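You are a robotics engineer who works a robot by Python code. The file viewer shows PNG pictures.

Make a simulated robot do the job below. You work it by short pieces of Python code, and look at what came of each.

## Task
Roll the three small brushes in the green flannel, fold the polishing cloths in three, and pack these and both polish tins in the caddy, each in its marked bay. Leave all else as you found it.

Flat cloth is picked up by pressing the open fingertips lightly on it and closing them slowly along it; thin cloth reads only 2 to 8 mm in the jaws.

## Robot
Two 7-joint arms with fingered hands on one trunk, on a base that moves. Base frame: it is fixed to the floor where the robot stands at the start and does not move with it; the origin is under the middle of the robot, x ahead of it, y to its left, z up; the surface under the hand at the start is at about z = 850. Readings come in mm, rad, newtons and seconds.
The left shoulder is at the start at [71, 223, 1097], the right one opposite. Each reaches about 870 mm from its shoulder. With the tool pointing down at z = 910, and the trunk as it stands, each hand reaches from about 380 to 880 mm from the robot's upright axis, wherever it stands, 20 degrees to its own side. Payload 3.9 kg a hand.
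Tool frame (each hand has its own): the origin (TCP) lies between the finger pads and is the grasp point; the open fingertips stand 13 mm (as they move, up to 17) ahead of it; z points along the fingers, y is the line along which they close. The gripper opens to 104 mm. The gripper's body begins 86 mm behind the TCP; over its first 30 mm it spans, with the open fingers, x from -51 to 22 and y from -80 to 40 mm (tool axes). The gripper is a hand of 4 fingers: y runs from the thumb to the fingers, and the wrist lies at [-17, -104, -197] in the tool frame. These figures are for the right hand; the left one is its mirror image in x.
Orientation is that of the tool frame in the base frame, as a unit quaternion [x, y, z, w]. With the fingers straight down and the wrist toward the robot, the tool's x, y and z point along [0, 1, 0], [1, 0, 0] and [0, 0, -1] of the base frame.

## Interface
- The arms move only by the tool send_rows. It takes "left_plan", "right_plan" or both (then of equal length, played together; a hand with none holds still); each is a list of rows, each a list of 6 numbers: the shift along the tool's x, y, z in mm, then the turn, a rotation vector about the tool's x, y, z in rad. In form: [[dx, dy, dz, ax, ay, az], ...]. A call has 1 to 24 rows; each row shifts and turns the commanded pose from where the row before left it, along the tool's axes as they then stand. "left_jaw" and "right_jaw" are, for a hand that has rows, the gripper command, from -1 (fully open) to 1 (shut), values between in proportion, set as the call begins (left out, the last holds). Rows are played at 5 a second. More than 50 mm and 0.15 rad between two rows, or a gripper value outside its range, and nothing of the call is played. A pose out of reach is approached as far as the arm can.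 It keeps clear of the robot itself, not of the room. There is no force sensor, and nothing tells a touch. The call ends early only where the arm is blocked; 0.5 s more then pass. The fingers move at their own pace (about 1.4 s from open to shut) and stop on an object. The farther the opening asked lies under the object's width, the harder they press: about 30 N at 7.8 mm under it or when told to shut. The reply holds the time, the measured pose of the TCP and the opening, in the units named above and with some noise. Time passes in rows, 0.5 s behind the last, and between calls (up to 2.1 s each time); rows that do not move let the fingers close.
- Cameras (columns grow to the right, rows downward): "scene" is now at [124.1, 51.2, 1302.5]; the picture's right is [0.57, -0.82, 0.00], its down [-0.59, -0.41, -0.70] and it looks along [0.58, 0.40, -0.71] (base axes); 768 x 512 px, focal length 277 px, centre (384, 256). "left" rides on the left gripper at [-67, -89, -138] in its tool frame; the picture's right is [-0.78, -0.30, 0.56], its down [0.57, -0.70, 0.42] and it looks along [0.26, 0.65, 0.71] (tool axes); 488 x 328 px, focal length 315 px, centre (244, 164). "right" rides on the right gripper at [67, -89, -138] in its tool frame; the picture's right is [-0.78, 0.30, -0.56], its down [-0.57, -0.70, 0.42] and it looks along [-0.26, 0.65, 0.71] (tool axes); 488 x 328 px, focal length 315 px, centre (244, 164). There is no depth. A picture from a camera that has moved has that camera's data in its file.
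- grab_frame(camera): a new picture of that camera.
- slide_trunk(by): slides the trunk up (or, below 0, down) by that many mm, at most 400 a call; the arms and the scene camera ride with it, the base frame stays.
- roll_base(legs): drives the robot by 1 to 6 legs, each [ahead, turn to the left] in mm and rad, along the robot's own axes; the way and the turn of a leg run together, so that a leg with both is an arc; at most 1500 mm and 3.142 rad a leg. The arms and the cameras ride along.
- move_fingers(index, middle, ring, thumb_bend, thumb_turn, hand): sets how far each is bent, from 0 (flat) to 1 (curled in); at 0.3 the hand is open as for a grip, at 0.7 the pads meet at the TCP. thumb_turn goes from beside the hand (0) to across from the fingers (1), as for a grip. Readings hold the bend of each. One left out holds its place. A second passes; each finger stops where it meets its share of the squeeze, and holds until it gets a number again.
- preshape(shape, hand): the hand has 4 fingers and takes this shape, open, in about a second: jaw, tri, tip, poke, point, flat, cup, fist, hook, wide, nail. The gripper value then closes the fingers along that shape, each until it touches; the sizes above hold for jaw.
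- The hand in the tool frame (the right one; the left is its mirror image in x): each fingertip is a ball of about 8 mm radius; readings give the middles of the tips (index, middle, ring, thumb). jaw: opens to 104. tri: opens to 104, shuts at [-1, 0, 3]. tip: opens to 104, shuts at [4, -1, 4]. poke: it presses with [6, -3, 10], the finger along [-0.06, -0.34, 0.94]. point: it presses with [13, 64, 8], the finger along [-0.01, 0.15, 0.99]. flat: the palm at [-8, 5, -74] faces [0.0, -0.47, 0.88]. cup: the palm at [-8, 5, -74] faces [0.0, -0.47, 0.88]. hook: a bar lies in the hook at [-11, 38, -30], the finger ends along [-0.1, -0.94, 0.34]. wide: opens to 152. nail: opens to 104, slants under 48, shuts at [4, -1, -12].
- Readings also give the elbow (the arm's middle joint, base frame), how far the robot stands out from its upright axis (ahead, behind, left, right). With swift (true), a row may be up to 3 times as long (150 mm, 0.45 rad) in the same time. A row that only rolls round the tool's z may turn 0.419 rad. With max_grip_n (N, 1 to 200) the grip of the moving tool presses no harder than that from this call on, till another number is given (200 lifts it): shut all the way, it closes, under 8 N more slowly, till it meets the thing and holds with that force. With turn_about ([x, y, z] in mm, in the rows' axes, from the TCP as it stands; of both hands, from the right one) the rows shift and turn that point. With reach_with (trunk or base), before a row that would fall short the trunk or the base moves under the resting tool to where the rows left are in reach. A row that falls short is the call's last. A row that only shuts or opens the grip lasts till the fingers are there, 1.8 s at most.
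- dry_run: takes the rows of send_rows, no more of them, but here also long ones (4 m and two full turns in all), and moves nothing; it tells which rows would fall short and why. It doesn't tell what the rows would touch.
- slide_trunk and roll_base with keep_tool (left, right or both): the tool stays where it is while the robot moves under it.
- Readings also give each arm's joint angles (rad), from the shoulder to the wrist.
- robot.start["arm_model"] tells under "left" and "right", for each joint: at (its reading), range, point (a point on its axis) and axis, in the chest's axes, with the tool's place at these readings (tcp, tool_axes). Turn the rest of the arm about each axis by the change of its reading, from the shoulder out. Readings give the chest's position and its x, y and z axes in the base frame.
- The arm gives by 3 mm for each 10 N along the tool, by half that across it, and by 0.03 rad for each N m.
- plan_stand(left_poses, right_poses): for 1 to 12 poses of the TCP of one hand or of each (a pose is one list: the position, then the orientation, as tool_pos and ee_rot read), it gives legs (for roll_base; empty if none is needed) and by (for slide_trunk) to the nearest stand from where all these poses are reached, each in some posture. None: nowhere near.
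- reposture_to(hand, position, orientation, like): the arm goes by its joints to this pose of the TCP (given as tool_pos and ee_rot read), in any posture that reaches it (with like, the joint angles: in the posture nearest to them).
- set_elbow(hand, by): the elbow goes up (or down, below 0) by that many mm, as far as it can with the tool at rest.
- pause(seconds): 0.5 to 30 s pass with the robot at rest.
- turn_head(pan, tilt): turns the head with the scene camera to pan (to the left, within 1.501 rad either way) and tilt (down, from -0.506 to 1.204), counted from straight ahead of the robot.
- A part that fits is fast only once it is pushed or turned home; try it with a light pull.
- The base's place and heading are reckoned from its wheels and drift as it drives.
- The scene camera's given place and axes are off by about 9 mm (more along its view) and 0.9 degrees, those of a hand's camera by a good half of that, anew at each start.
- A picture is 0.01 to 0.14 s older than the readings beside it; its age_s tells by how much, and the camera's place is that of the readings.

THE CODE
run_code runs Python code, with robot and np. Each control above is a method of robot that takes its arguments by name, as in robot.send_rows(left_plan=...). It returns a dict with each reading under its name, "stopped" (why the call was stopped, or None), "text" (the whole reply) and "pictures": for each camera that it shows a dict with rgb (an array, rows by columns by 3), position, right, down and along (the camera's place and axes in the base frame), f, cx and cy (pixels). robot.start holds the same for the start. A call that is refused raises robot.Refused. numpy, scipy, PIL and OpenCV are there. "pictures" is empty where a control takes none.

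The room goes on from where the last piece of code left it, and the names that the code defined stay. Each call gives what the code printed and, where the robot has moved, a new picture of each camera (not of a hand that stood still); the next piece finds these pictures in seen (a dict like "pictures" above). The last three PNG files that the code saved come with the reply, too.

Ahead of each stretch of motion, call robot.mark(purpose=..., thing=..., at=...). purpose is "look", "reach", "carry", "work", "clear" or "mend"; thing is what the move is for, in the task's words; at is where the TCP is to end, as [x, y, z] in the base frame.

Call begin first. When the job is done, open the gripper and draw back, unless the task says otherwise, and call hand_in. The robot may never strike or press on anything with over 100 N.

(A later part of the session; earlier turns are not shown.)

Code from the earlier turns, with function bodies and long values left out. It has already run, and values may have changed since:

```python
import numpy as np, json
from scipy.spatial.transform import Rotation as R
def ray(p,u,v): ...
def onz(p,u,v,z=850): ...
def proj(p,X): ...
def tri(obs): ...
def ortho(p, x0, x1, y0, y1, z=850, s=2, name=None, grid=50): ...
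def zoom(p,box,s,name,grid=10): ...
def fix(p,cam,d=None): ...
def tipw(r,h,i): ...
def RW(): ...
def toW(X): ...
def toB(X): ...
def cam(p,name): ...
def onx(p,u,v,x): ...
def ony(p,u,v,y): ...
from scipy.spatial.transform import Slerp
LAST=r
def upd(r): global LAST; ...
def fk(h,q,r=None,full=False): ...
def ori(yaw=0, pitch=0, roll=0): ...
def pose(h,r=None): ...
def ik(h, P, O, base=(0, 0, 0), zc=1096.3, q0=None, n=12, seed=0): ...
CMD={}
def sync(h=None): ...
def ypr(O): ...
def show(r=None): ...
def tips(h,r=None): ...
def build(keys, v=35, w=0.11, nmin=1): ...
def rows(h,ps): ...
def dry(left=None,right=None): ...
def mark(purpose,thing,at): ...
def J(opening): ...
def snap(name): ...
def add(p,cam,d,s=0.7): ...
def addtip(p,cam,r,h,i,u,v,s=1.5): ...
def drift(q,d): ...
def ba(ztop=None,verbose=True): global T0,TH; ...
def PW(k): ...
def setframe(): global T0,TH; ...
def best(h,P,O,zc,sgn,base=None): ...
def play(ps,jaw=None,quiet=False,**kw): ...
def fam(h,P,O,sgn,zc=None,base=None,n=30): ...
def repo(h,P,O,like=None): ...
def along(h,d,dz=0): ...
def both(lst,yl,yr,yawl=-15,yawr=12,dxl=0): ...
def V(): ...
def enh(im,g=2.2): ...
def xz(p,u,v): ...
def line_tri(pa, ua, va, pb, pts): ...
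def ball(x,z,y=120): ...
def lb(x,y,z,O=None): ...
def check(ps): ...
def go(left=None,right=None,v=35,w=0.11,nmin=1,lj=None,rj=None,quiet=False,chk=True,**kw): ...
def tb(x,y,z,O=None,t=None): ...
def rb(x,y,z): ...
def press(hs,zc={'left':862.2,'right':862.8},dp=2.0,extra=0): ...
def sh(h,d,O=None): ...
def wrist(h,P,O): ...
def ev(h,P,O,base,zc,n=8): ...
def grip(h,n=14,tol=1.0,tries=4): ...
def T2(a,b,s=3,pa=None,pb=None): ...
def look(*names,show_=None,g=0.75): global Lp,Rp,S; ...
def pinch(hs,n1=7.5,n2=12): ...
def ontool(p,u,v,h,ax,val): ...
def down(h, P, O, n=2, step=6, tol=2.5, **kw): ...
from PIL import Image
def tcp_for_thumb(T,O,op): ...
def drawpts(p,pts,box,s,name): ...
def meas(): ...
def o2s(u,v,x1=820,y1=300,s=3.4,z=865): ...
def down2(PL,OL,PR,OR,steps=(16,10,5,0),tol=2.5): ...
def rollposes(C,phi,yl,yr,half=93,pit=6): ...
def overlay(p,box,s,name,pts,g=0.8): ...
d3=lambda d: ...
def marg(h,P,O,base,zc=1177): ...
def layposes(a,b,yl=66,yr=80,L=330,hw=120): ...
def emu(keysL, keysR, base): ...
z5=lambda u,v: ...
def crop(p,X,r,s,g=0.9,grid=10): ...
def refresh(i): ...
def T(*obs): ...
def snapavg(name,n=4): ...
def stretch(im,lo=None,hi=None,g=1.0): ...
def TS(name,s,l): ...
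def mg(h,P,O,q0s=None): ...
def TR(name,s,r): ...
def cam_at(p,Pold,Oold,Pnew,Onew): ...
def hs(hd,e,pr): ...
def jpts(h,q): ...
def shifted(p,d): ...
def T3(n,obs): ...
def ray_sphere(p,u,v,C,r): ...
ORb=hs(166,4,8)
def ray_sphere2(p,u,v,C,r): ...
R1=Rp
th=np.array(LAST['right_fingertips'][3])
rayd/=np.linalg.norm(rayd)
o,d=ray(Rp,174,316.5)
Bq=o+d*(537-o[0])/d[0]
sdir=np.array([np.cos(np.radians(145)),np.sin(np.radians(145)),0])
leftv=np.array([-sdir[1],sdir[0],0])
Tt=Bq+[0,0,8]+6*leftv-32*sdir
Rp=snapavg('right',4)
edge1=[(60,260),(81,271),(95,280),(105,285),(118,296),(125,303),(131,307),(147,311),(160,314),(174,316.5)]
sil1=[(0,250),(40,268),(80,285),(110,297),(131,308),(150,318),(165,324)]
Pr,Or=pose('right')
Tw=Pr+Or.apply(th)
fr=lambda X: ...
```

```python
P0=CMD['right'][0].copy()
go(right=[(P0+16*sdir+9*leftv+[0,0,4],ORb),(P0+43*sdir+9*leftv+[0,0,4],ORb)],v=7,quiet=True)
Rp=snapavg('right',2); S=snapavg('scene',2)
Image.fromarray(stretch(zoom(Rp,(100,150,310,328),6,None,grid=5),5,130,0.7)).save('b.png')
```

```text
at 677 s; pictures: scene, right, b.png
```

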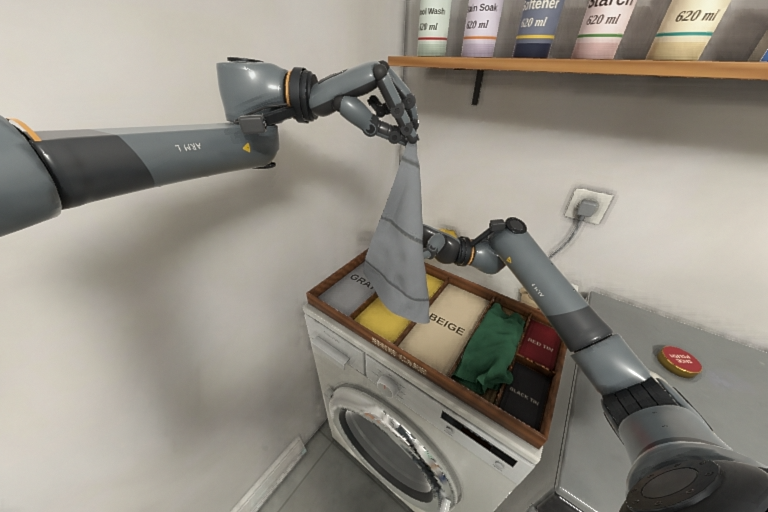

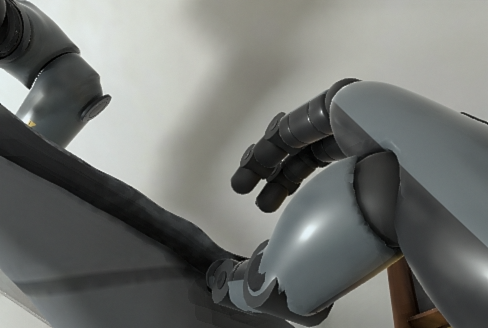

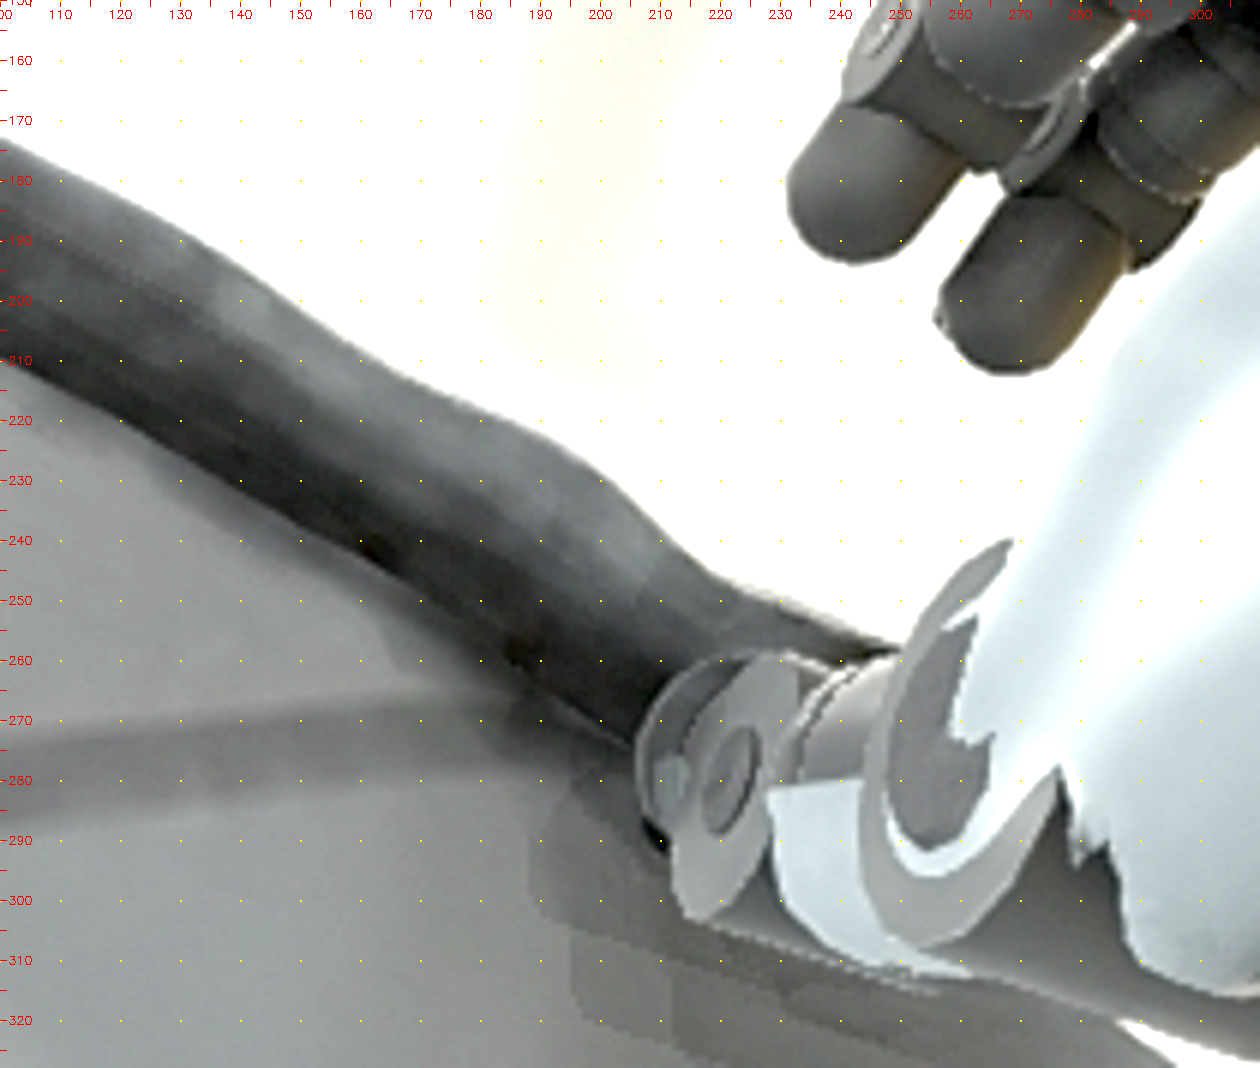

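```python
go(right=[(CMD['right'][0]+3*leftv-1*sdir,ORb)],nmin=6,rj=1,max_grip_n=14,quiet=True)
grip('right',16)
Rp=snapavg('right',2)
Image.fromarray(stretch(zoom(Rp,(100,150,310,328),6,None,grid=5),5,130,0.7)).save('b.png')
```

```text
open 0.2 [0.7, 0.72, 1.0, 0.7, 1.0] 680.9
at 681 s; pictures: scene, right, b.png
```

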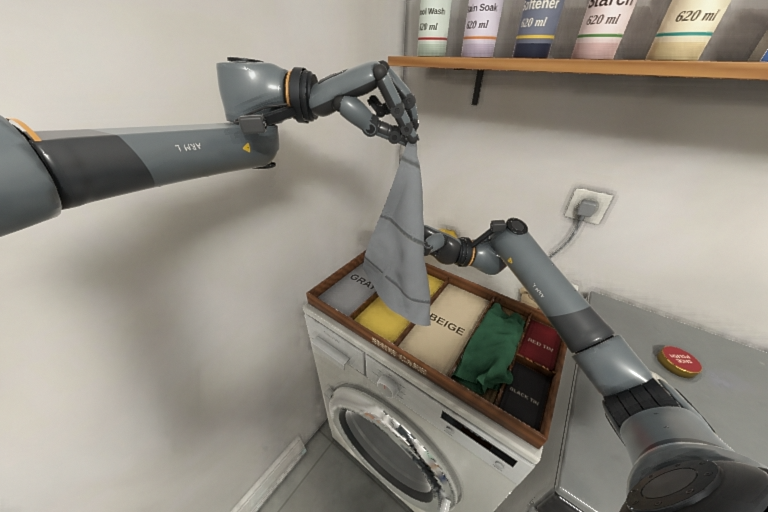

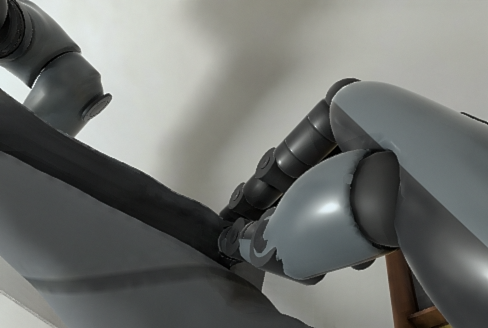

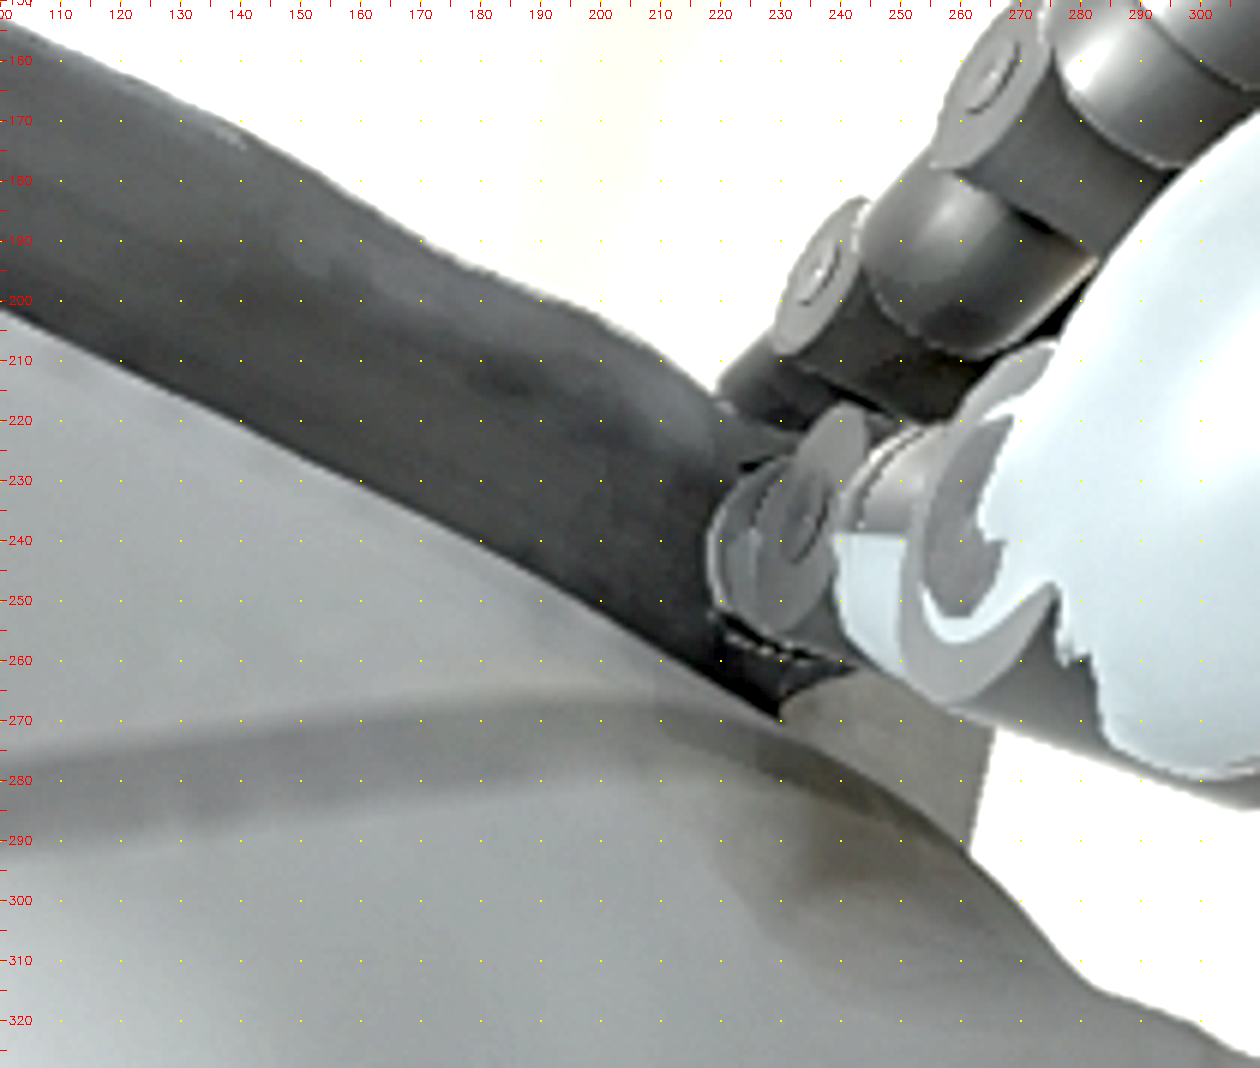

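```python
mark('work','gray polishing cloth: spread it',(618,905,1195))
def pc(h):
    P,O=CMD[h]; return P+O.apply([2 if h=='left' else -2,-2.5,3.5])
def tcp(h,G,O): return np.array(G,float)-O.apply([2 if h=='left' else -2,-2.5,3.5])
GL,GR=pc('left'),pc('right'); print(GL,GR,np.linalg.norm(GL-GR))
def pairpath(GL1,OL1,GR1,OR1,fr_=(0.33,0.66,1.0),dmax=None):
    GL0,GR0=pc('left'),pc('right'); GL1=np.array(GL1,float); GR1=np.array(GR1,float)
    v0,v1=GR0-GL0,GR1-GL1; n0,n1=np.linalg.norm(v0),np.linalg.norm(v1)
    ax=np.cross(v0,v1); ang=np.arctan2(np.linalg.norm(ax),v0@v1); ax/=max(np.linalg.norm(ax),1e-9)
    sl=Slerp([0,1],R.concatenate([CMD['left'][1],OL1])); sr=Slerp([0,1],R.concatenate([CMD['right'][1],OR1]))
    kl,kr=[],[]
    for f in fr_:
        c=(GL0+GR0)/2*(1-f)+(GL1+GR1)/2*f; v=R.from_rotvec(ax*ang*f).apply(v0)/n0*(n0*(1-f)+n1*f)
        kl.append((tcp('left',c-v/2,sl(f)),sl(f))); kr.append((tcp('right',c+v/2,sr(f)),sr(f)))
    return kl,kr
OLs=ori(5,55); ORs=ori(80,25,10)
kl,kr=pairpath((512,905,1195),OLs,(724,905,1195),ORs)
go(left=kl,right=kr,v=18,w=0.085)
```

```text
[ 502.26238505  805.18838945 1307.83513226] [ 525.62121384  828.20465296 1091.95661666] 218.35502459188163
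left [ 511.6  903.  1199.2] ypr [ 4.9 55.   0.4] err [0.9 0.1 0.1] open 0.1 tri bend [0.7, 0.73, 1.0, 0.7, 1.0] 
    q [ 1.06  0.54 -0.91  1.86  0.18 -0.51  0.97] elb [ -24.  951. 1081.]
right [ 722.9  908.1 1198.7] ypr [80.1 25.2 10.2] err [ 0.   2.1 -0.8] open 0.2 tri bend [0.7, 0.72, 1.0, 0.7, 1.0] 
    q [ 0.91  1.19 -0.26  1.45  1.53 -1.07  0.01] elb [ 564.  463. 1159.]
t 686.0 base [ 41. 501.] 1.003 chest z 1176.6
at 686 s; pictures: scene, right, left
```

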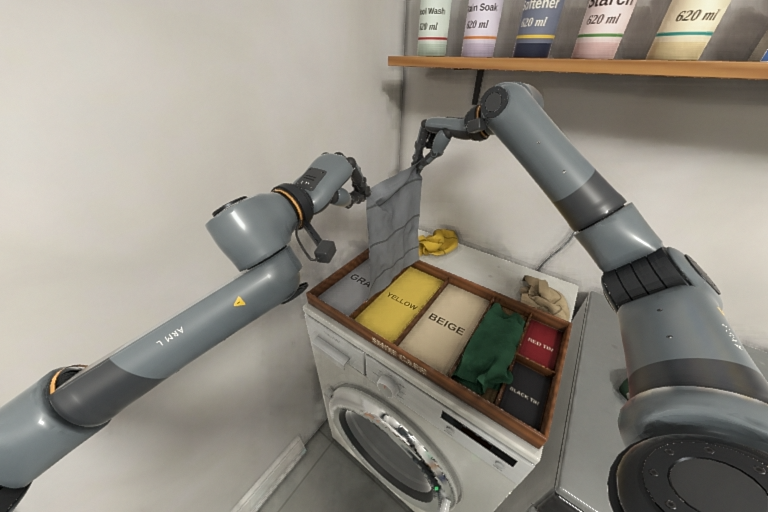

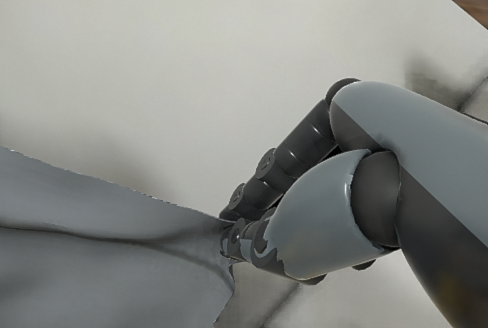

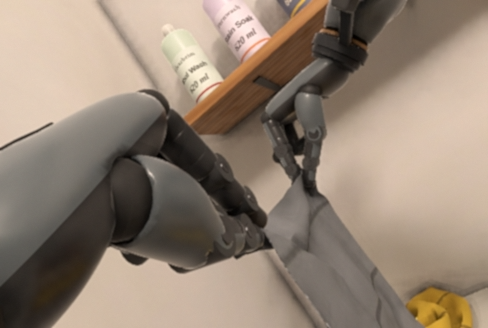

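```python
look('scene','left','right',g=0.8)
Image.fromarray(stretch(zoom(S,(320,120,500,320),6,None,grid=10),30,190)).save('a.png')
```

```text
at 687 s; pictures: l.png, r.png, a.png
```

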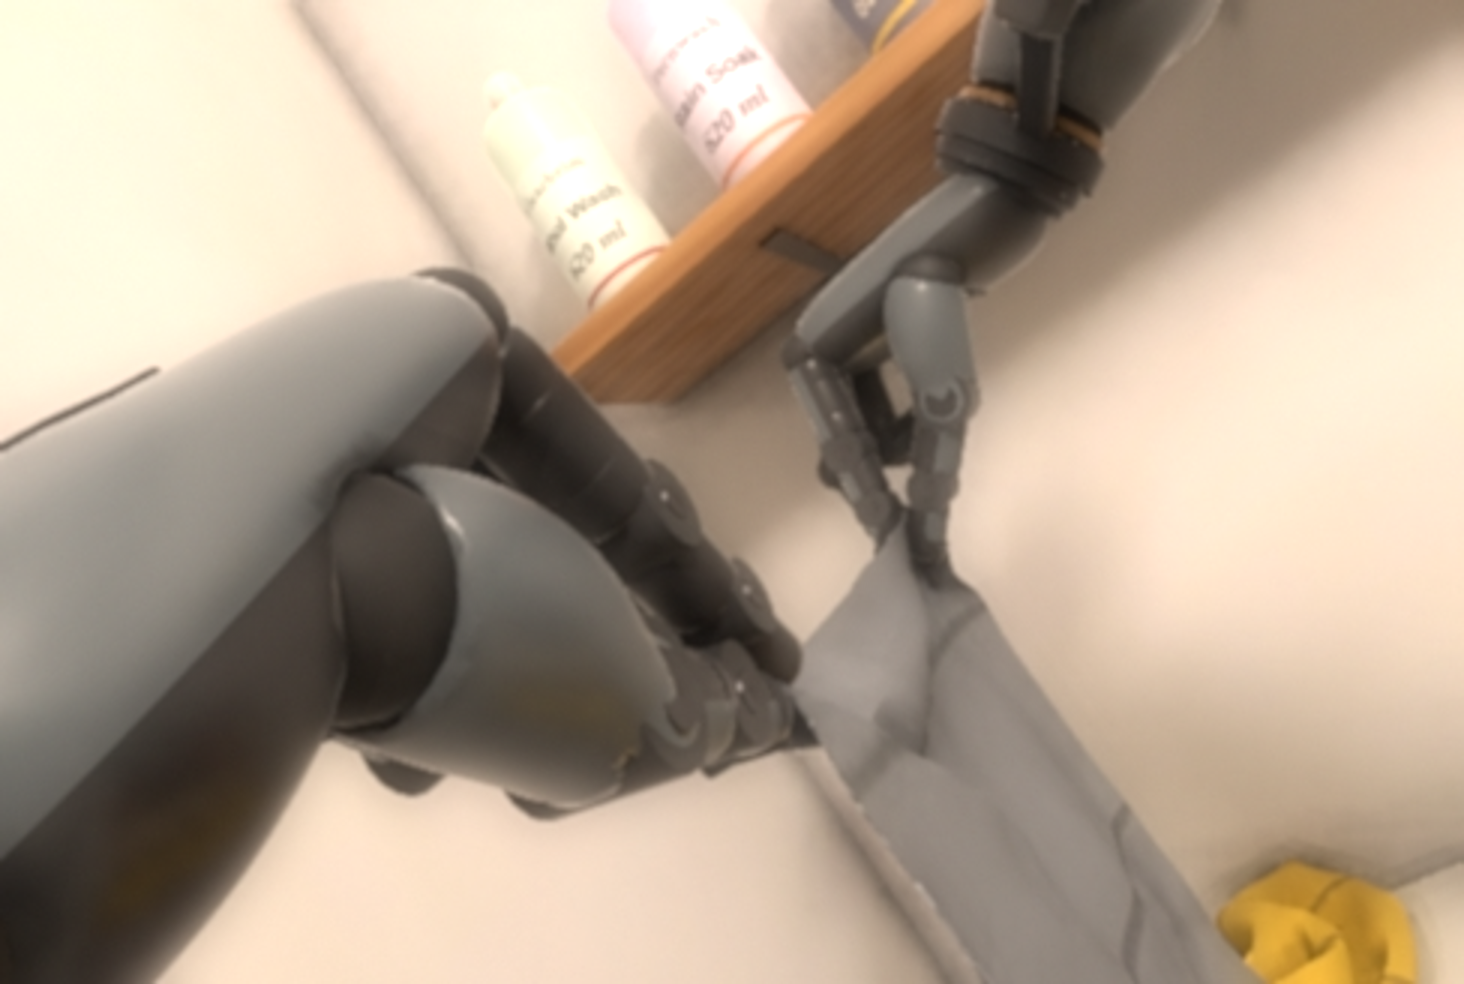

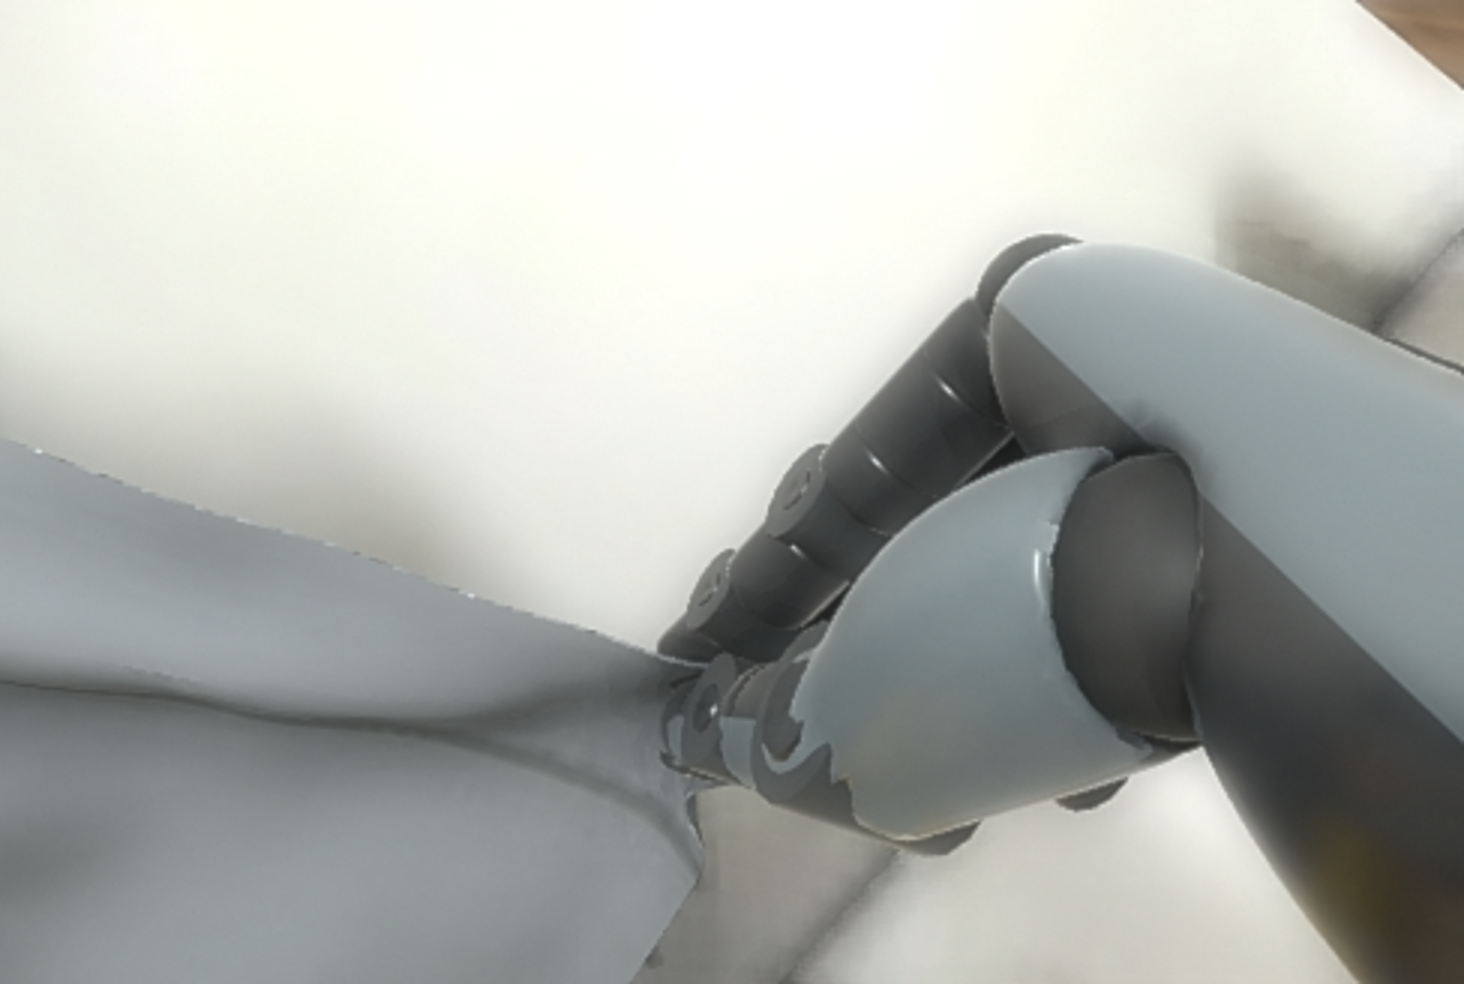

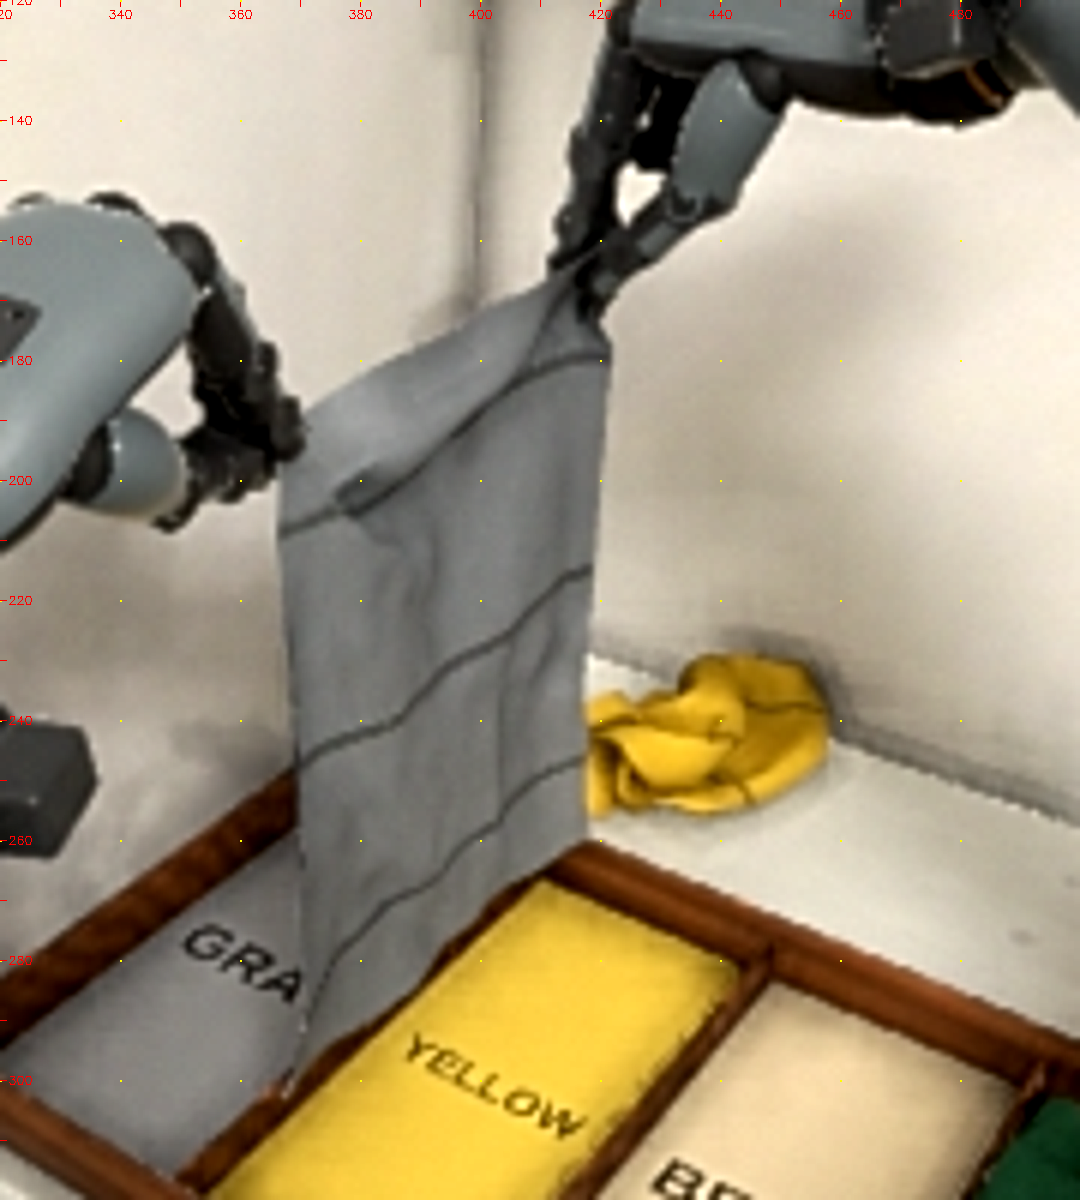

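```python
for n,(u,v) in {'botN':(367,303),'botF':(418,259.5),'l3N':(372.5,287),'l3F':(418,246.5),'l2N':(369.5,248),'l2F':(418.5,215),'l1N':(366.5,208.5),'l1F':(421.5,179.5),'botM':(395,277)}.items():
    print(n,[ony(S,u,v,y).round().tolist() for y in (895,905,915)])
for n,s,l in (('l2F',(418.5,215),(1128/3,810/3)),('l1F',(421.5,179.5),(985/3,603/3)),('l1N',(366.5,208.5),(857/3,797/3))): TS(n,s,l)
print(pc('left'),pc('right'))
```

```text
botN [[505.0, 895.0, 930.0], [517.0, 905.0, 914.0], [530.0, 915.0, 898.0]]
botF [[751.0, 895.0, 911.0], [771.0, 905.0, 894.0], [792.0, 915.0, 877.0]]
l3N [[527.0, 895.0, 964.0], [540.0, 905.0, 949.0], [553.0, 915.0, 934.0]]
l3F [[742.0, 895.0, 962.0], [762.0, 905.0, 947.0], [782.0, 915.0, 932.0]]
l2N [[519.0, 895.0, 1078.0], [531.0, 905.0, 1067.0], [544.0, 915.0, 1057.0]]
l2F [[726.0, 895.0, 1069.0], [745.0, 905.0, 1058.0], [765.0, 915.0, 1046.0]]
l1N [[512.0, 895.0, 1171.0], [524.0, 905.0, 1163.0], [537.0, 915.0, 1155.0]]
l1F [[723.0, 895.0, 1164.0], [743.0, 905.0, 1156.0], [763.0, 915.0, 1148.0]]
botM [[625.0, 895.0, 928.0], [641.0, 905.0, 912.0], [657.0, 915.0, 896.0]]
l2F [ 742.6  903.3 1058.7] [[0.1, 0.2], [-0.5, -0.3]]
l1F [ 735.3  900.5 1158.6] [[0.2, 0.3], [-0.7, -0.2]]
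l1N [ 515.9  896.8 1167.3] [[0.6, 0.6], [-2.9, -0.4]]
[ 512.  905. 1195.] [ 724.  905. 1195.]
at 687 s; pictures: none, as the robot has not moved
```

```python
XC=616; HW=108
def pair(y,z,OLx,ORx,dyl=0,dzl=0,xc=None,hw=None):
    xc=XC if xc is None else xc; hw=HW if hw is None else hw
    return (tcp('left',(xc-hw,y+dyl,z+dzl),OLx),OLx),(tcp('right',(xc+hw,y-1.5,z+1),ORx),ORx)
path=[pair(935,1165,ori(10,52),ori(78,25,5)),pair(950,1141,ori(12,50),ori(78,25,5)),pair(972,1129,ori(14,50),ori(76,25,3)),pair(1052,1049,ori(22,45),ori(70,25,0)),
      pair(947,950,ori(12,40),ori(76,15,0)),pair(1000,935,ori(18,38),ori(72,12,0)),pair(1040,902,ori(22,36),ori(68,10,0))]
dry([p[0] for p in path],[p[1] for p in path])
for p in path[3:]:
    ml=mg('left',*p[0]); mr=mg('right',*p[1]); print(ml,mr,jpts('left',ml[1])[0][[3,5]].tolist())
```

```text
every row is in reach
(np.float64(0.86), [0.9, 0.5, -0.9, 1.5, 0.0, -0.5, 1.0], [-29.0, 932.0, 1037.0]) (np.float64(1.15), [1.0, 0.8, -0.7, 1.2, 0.9, -0.7, 0.3], [533.0, 566.0, 1116.0]) [[-40.0, 936.0, 1038.0], [293.0, 1005.0, 1110.0]]
(np.float64(0.82), [0.8, 0.4, -1.0, 1.6, -0.0, -0.4, 0.9], [-42.0, 905.0, 996.0]) (np.float64(1.09), [0.7, 1.0, -0.6, 1.4, 1.1, -0.8, 0.1], [545.0, 482.0, 1084.0]) [[-33.0, 908.0, 1002.0], [310.0, 924.0, 1060.0]]
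(np.float64(0.79), [0.8, 0.4, -1.0, 1.5, -0.0, -0.4, 1.0], [-33.0, 906.0, 999.0]) (np.float64(1.13), [0.9, 0.8, -0.7, 1.2, 1.1, -0.8, 0.1], [533.0, 547.0, 1091.0]) [[-33.0, 908.0, 1002.0], [311.0, 950.0, 1038.0]]
(np.float64(0.74), [0.8, 0.3, -1.0, 1.3, -0.1, -0.4, 1.0], [-21.0, 898.0, 995.0]) (np.float64(0.83), [1.0, 0.7, -0.8, 0.9, 1.0, -0.7, 0.1], [506.0, 606.0, 1096.0]) [[-9.0, 893.0, 994.0], [331.0, 959.0, 1003.0]]
at 687 s; pictures: scene
```

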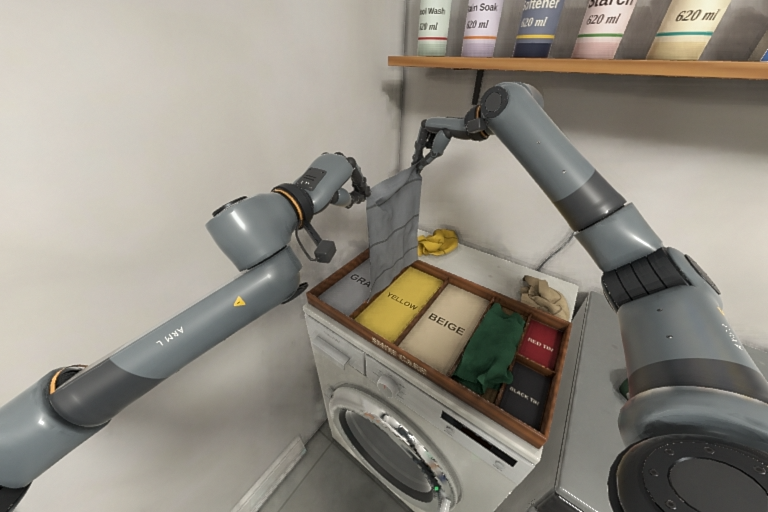

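```python
mark('work','gray polishing cloth: fold in three into the GRAY bay',(616,1040,902))
seg=path[:3]+[pair(995,1106,ori(16,48),ori(74,25,2))]
go(left=[p[0] for p in seg],right=[p[1] for p in seg],v=9,w=0.05)
look('scene','left','right',g=0.8)
Image.fromarray(stretch(zoom(S,(295,170,455,330),7,None,grid=10),30,170)).save('a.png')
```

```text
left [ 508.7  994.9 1110.4] ypr [16.1 48.1  0.1] err [1.1 2.1 0.2] open 0.1 tri bend [0.7, 0.73, 1.0, 0.7, 1.0] 
    q [ 0.96  0.52 -0.91  1.7   0.1  -0.53  0.96] elb [ -34.  940. 1054.]
right [ 721.3  996.5 1110. ] ypr [74.2 25.1  2.3] err [-1.1  1.7 -1.3] open 0.2 tri bend [0.7, 0.72, 1.0, 0.7, 1.0] 
    q [ 0.96  1.   -0.51  1.39  1.14 -0.84  0.16] elb [ 554.  516. 1128.]
t 690.7 base [ 41. 501.] 1.003 chest z 1176.9
at 691 s; pictures: scene, right, left, l.png, r.png, a.png
```

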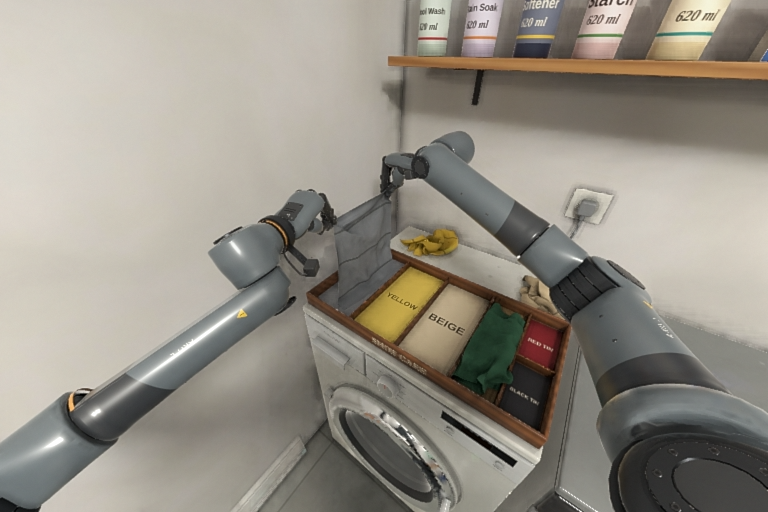

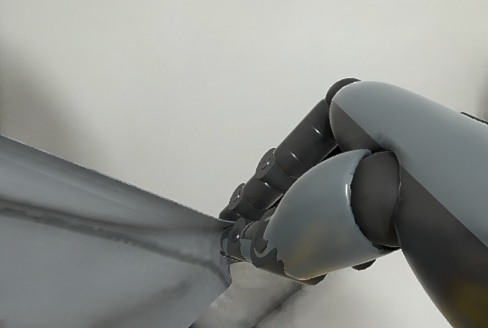

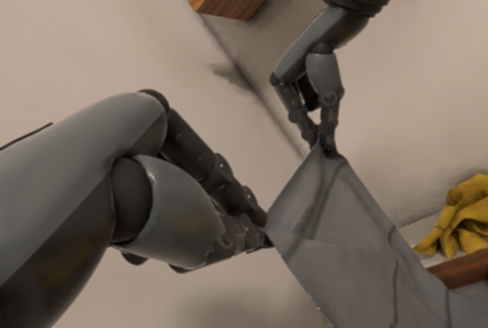

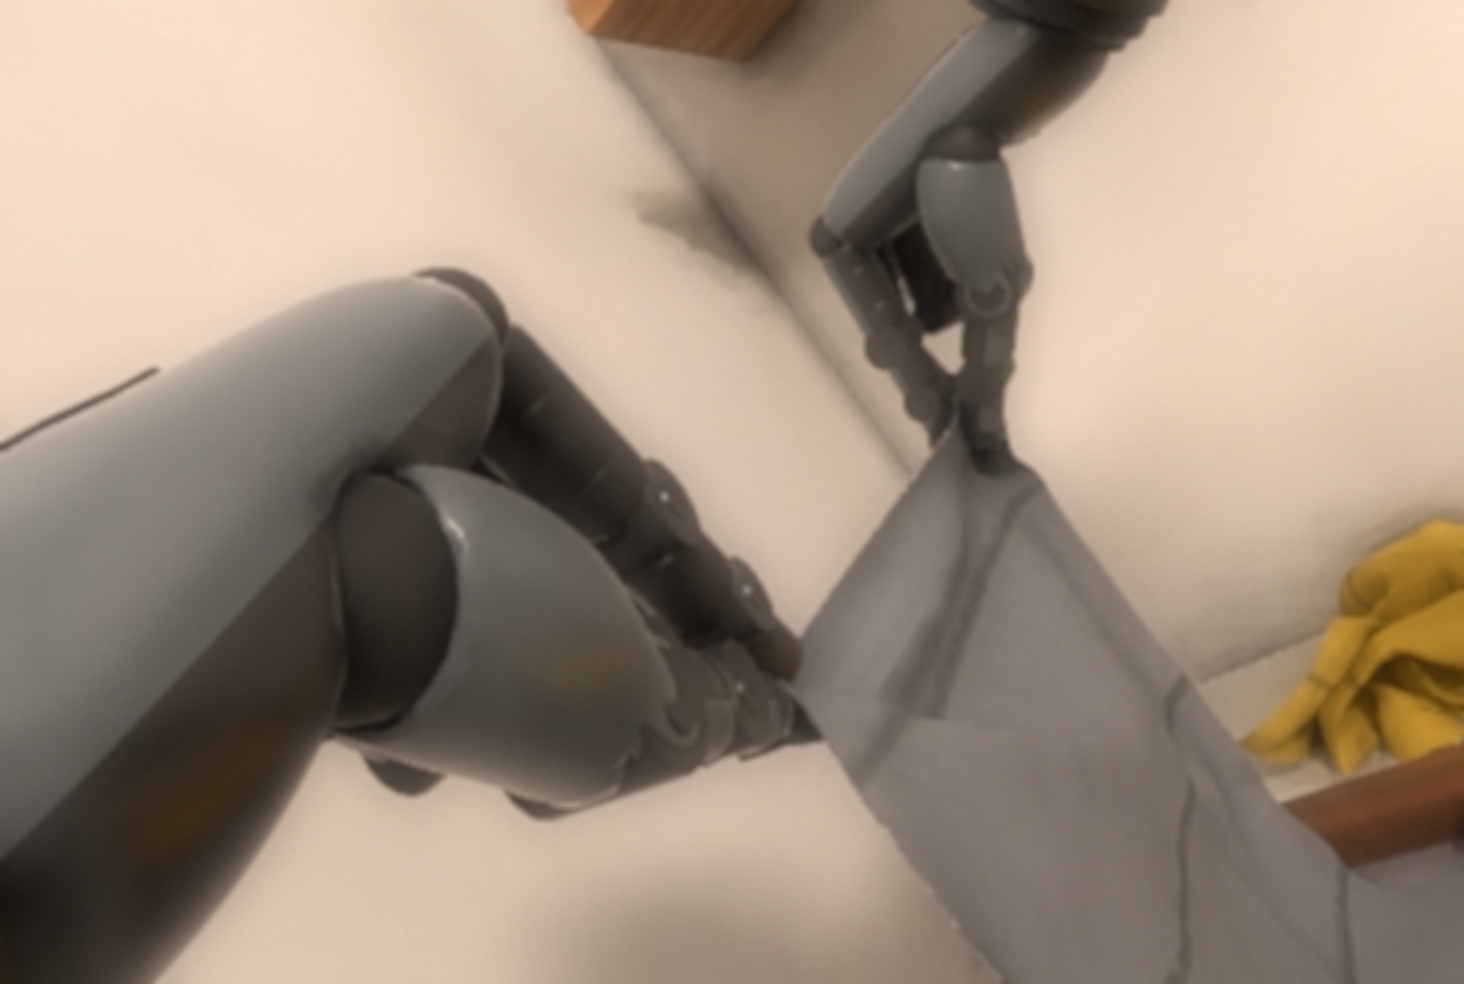

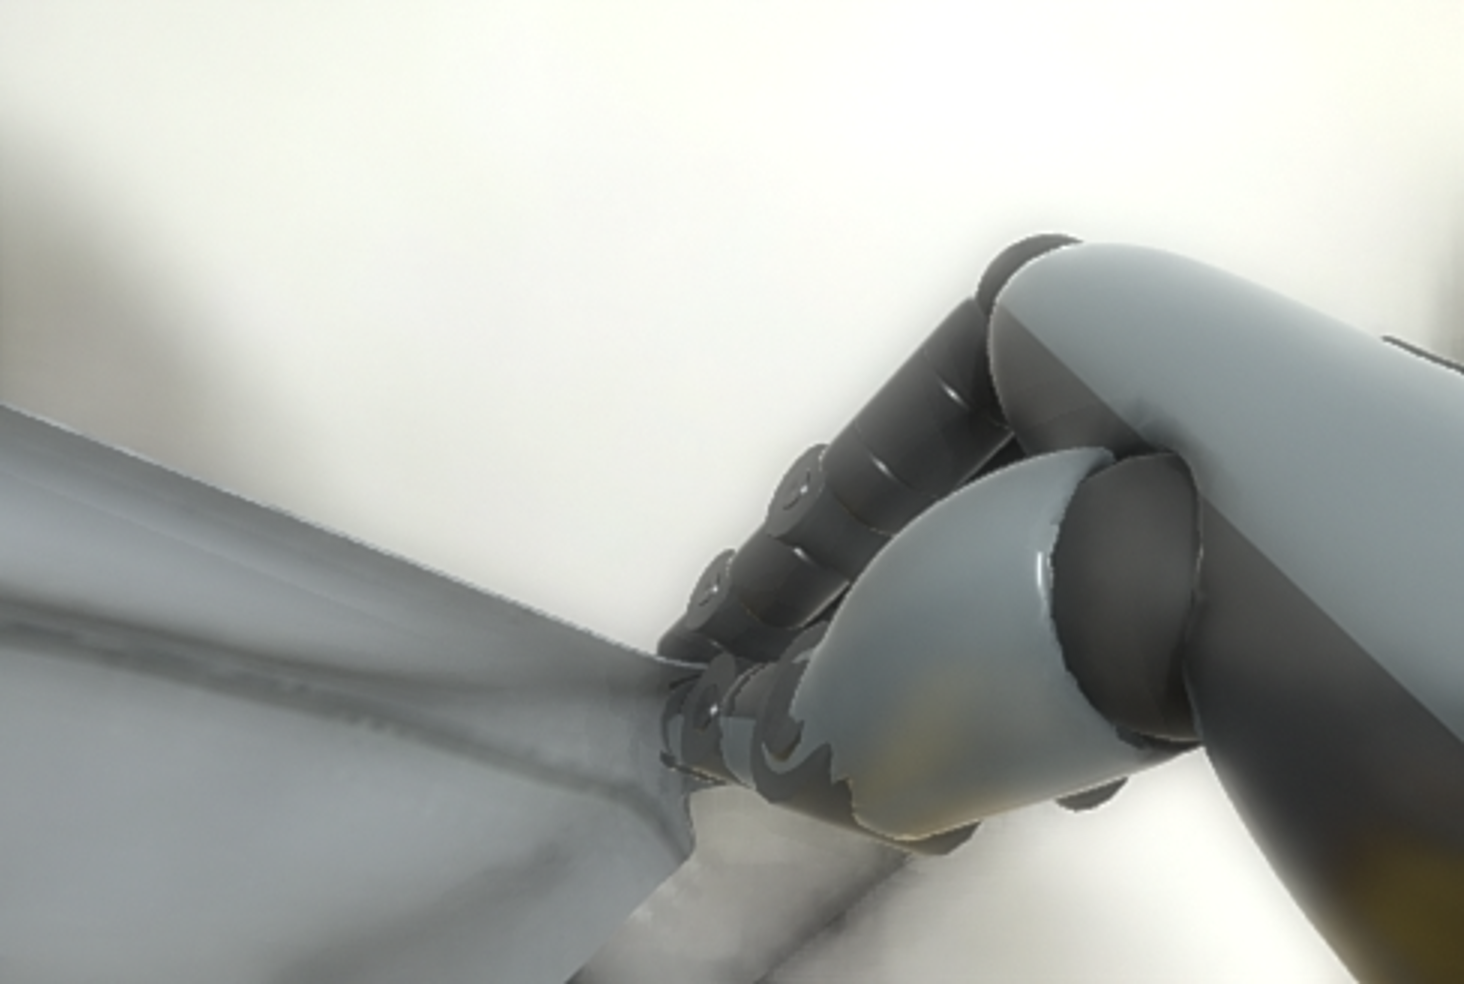

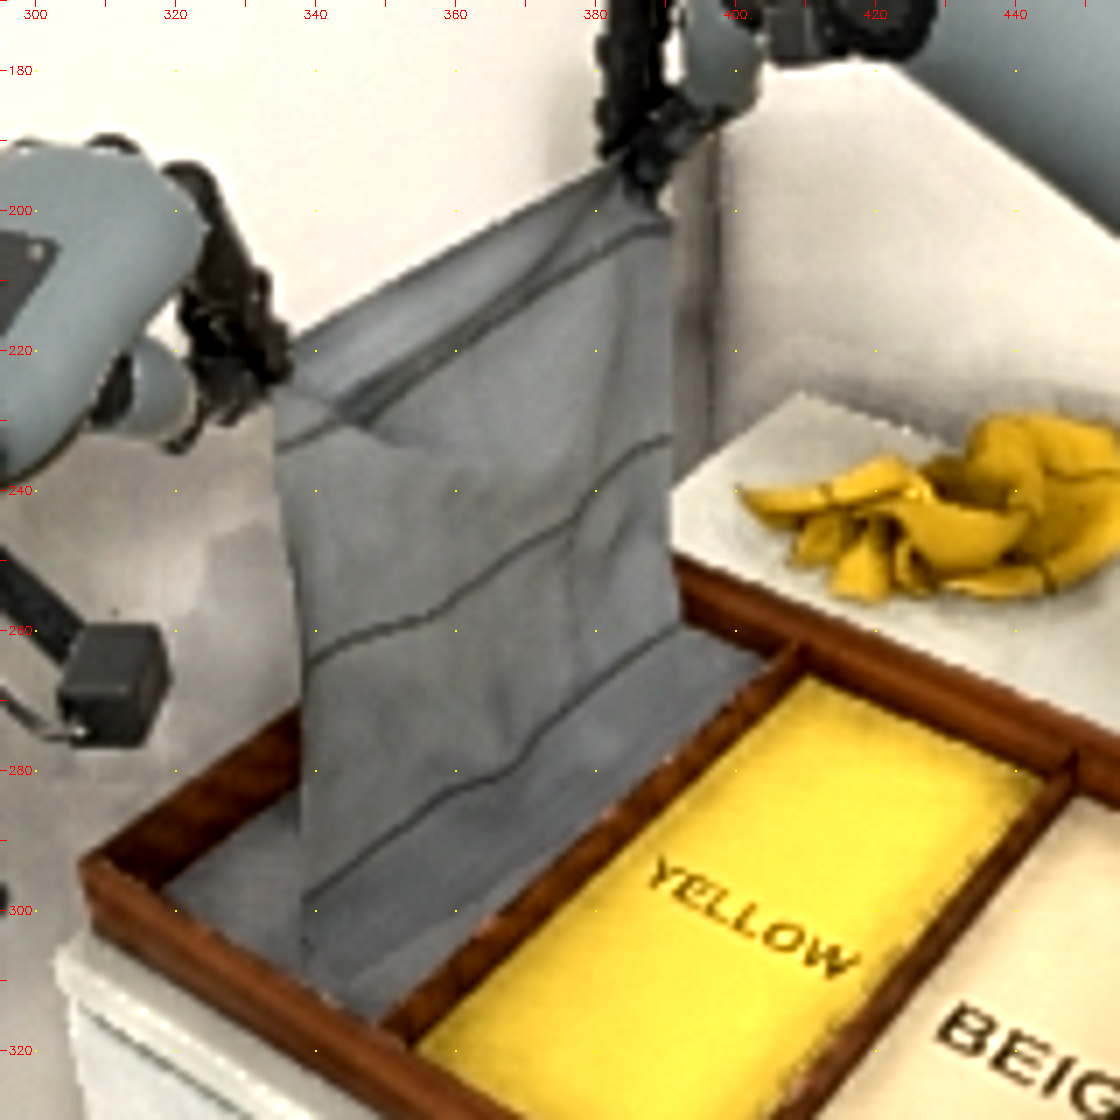

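```python
S=snapavg('scene',8)
g=S['rgb'][245:325,325:415].astype(float); print(np.percentile(g[20:60,20:60].mean(-1),[5,50,95]))
Image.fromarray(stretch(zoom(S,(325,245,415,325),12,None,grid=5),55,115)).save('a.png')
Image.fromarray(stretch(ortho(S,460,790,900,1080,z=862,s=3,grid=20),55,115)).save('o.png')
```

```text
[ 54.98333333  83.33333333 108.66666667]
at 691 s; pictures: a.png, o.png
```

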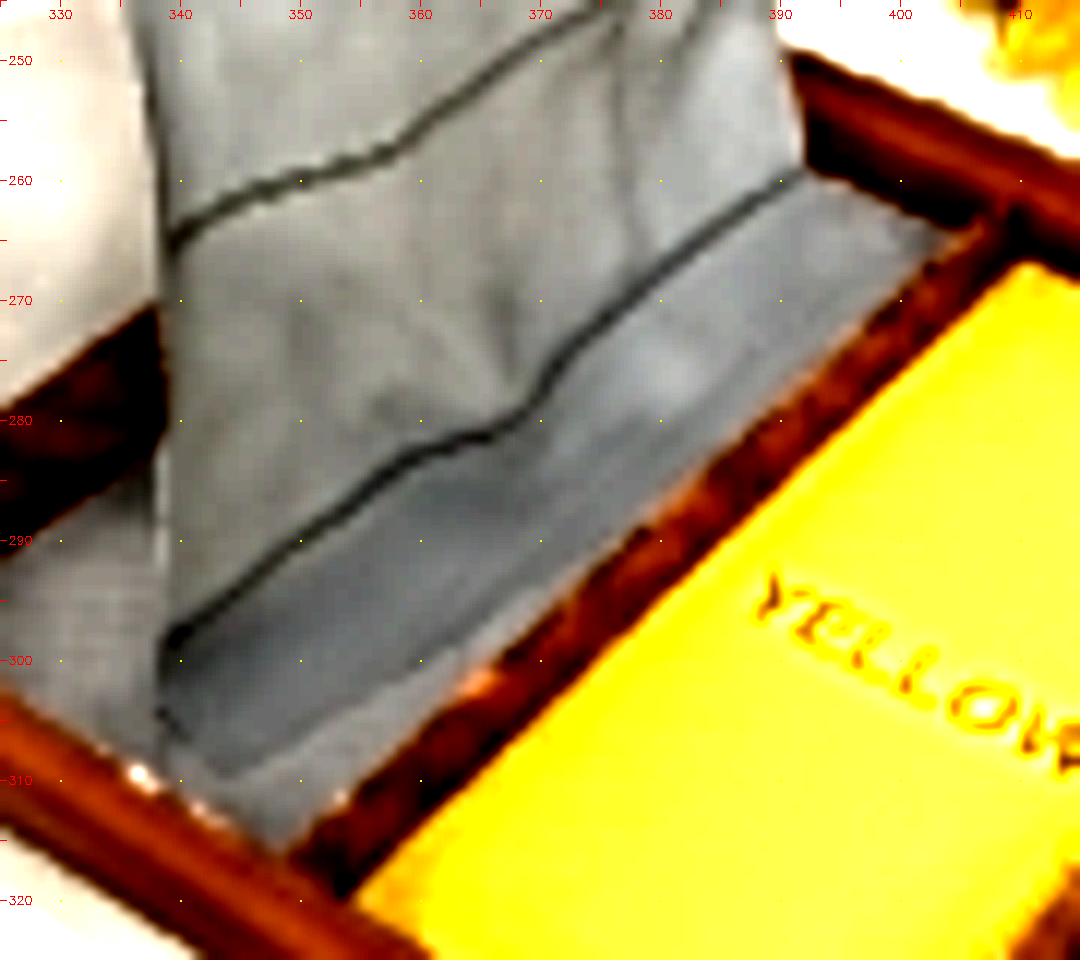

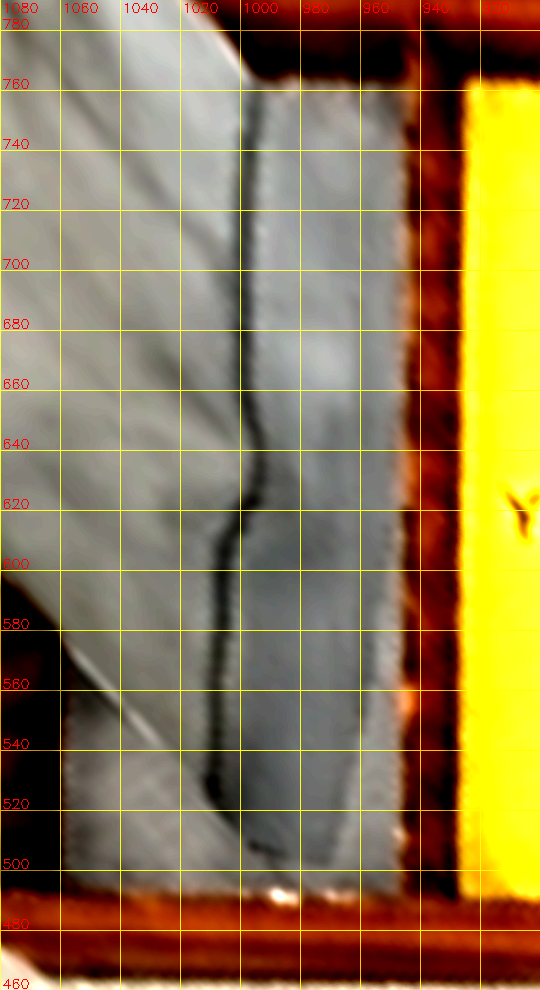

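```python
seg=[pair(970,1122,ori(14,50),ori(76,25,3),dyl=-8,dzl=-6),pair(958,1134,ori(13,50),ori(77,25,4),dyl=-12,dzl=-11),pair(975,1120,ori(14,50),ori(76,25,3),dyl=-6,dzl=-14),pair(1010,1087,ori(18,47),ori(73,25,1),dyl=0,dzl=-13)]
go(left=[p[0] for p in seg],right=[p[1] for p in seg],v=9,w=0.05,quiet=True)
S=snapavg('scene',6)
Image.fromarray(stretch(zoom(S,(315,240,415,325),11,None,grid=5),55,125)).save('a.png')
Image.fromarray(stretch(ortho(S,460,790,900,1080,z=862,s=3,grid=20),55,125)).save('o.png')
```

```text
at 695 s; pictures: scene, right, left, a.png, o.png
```

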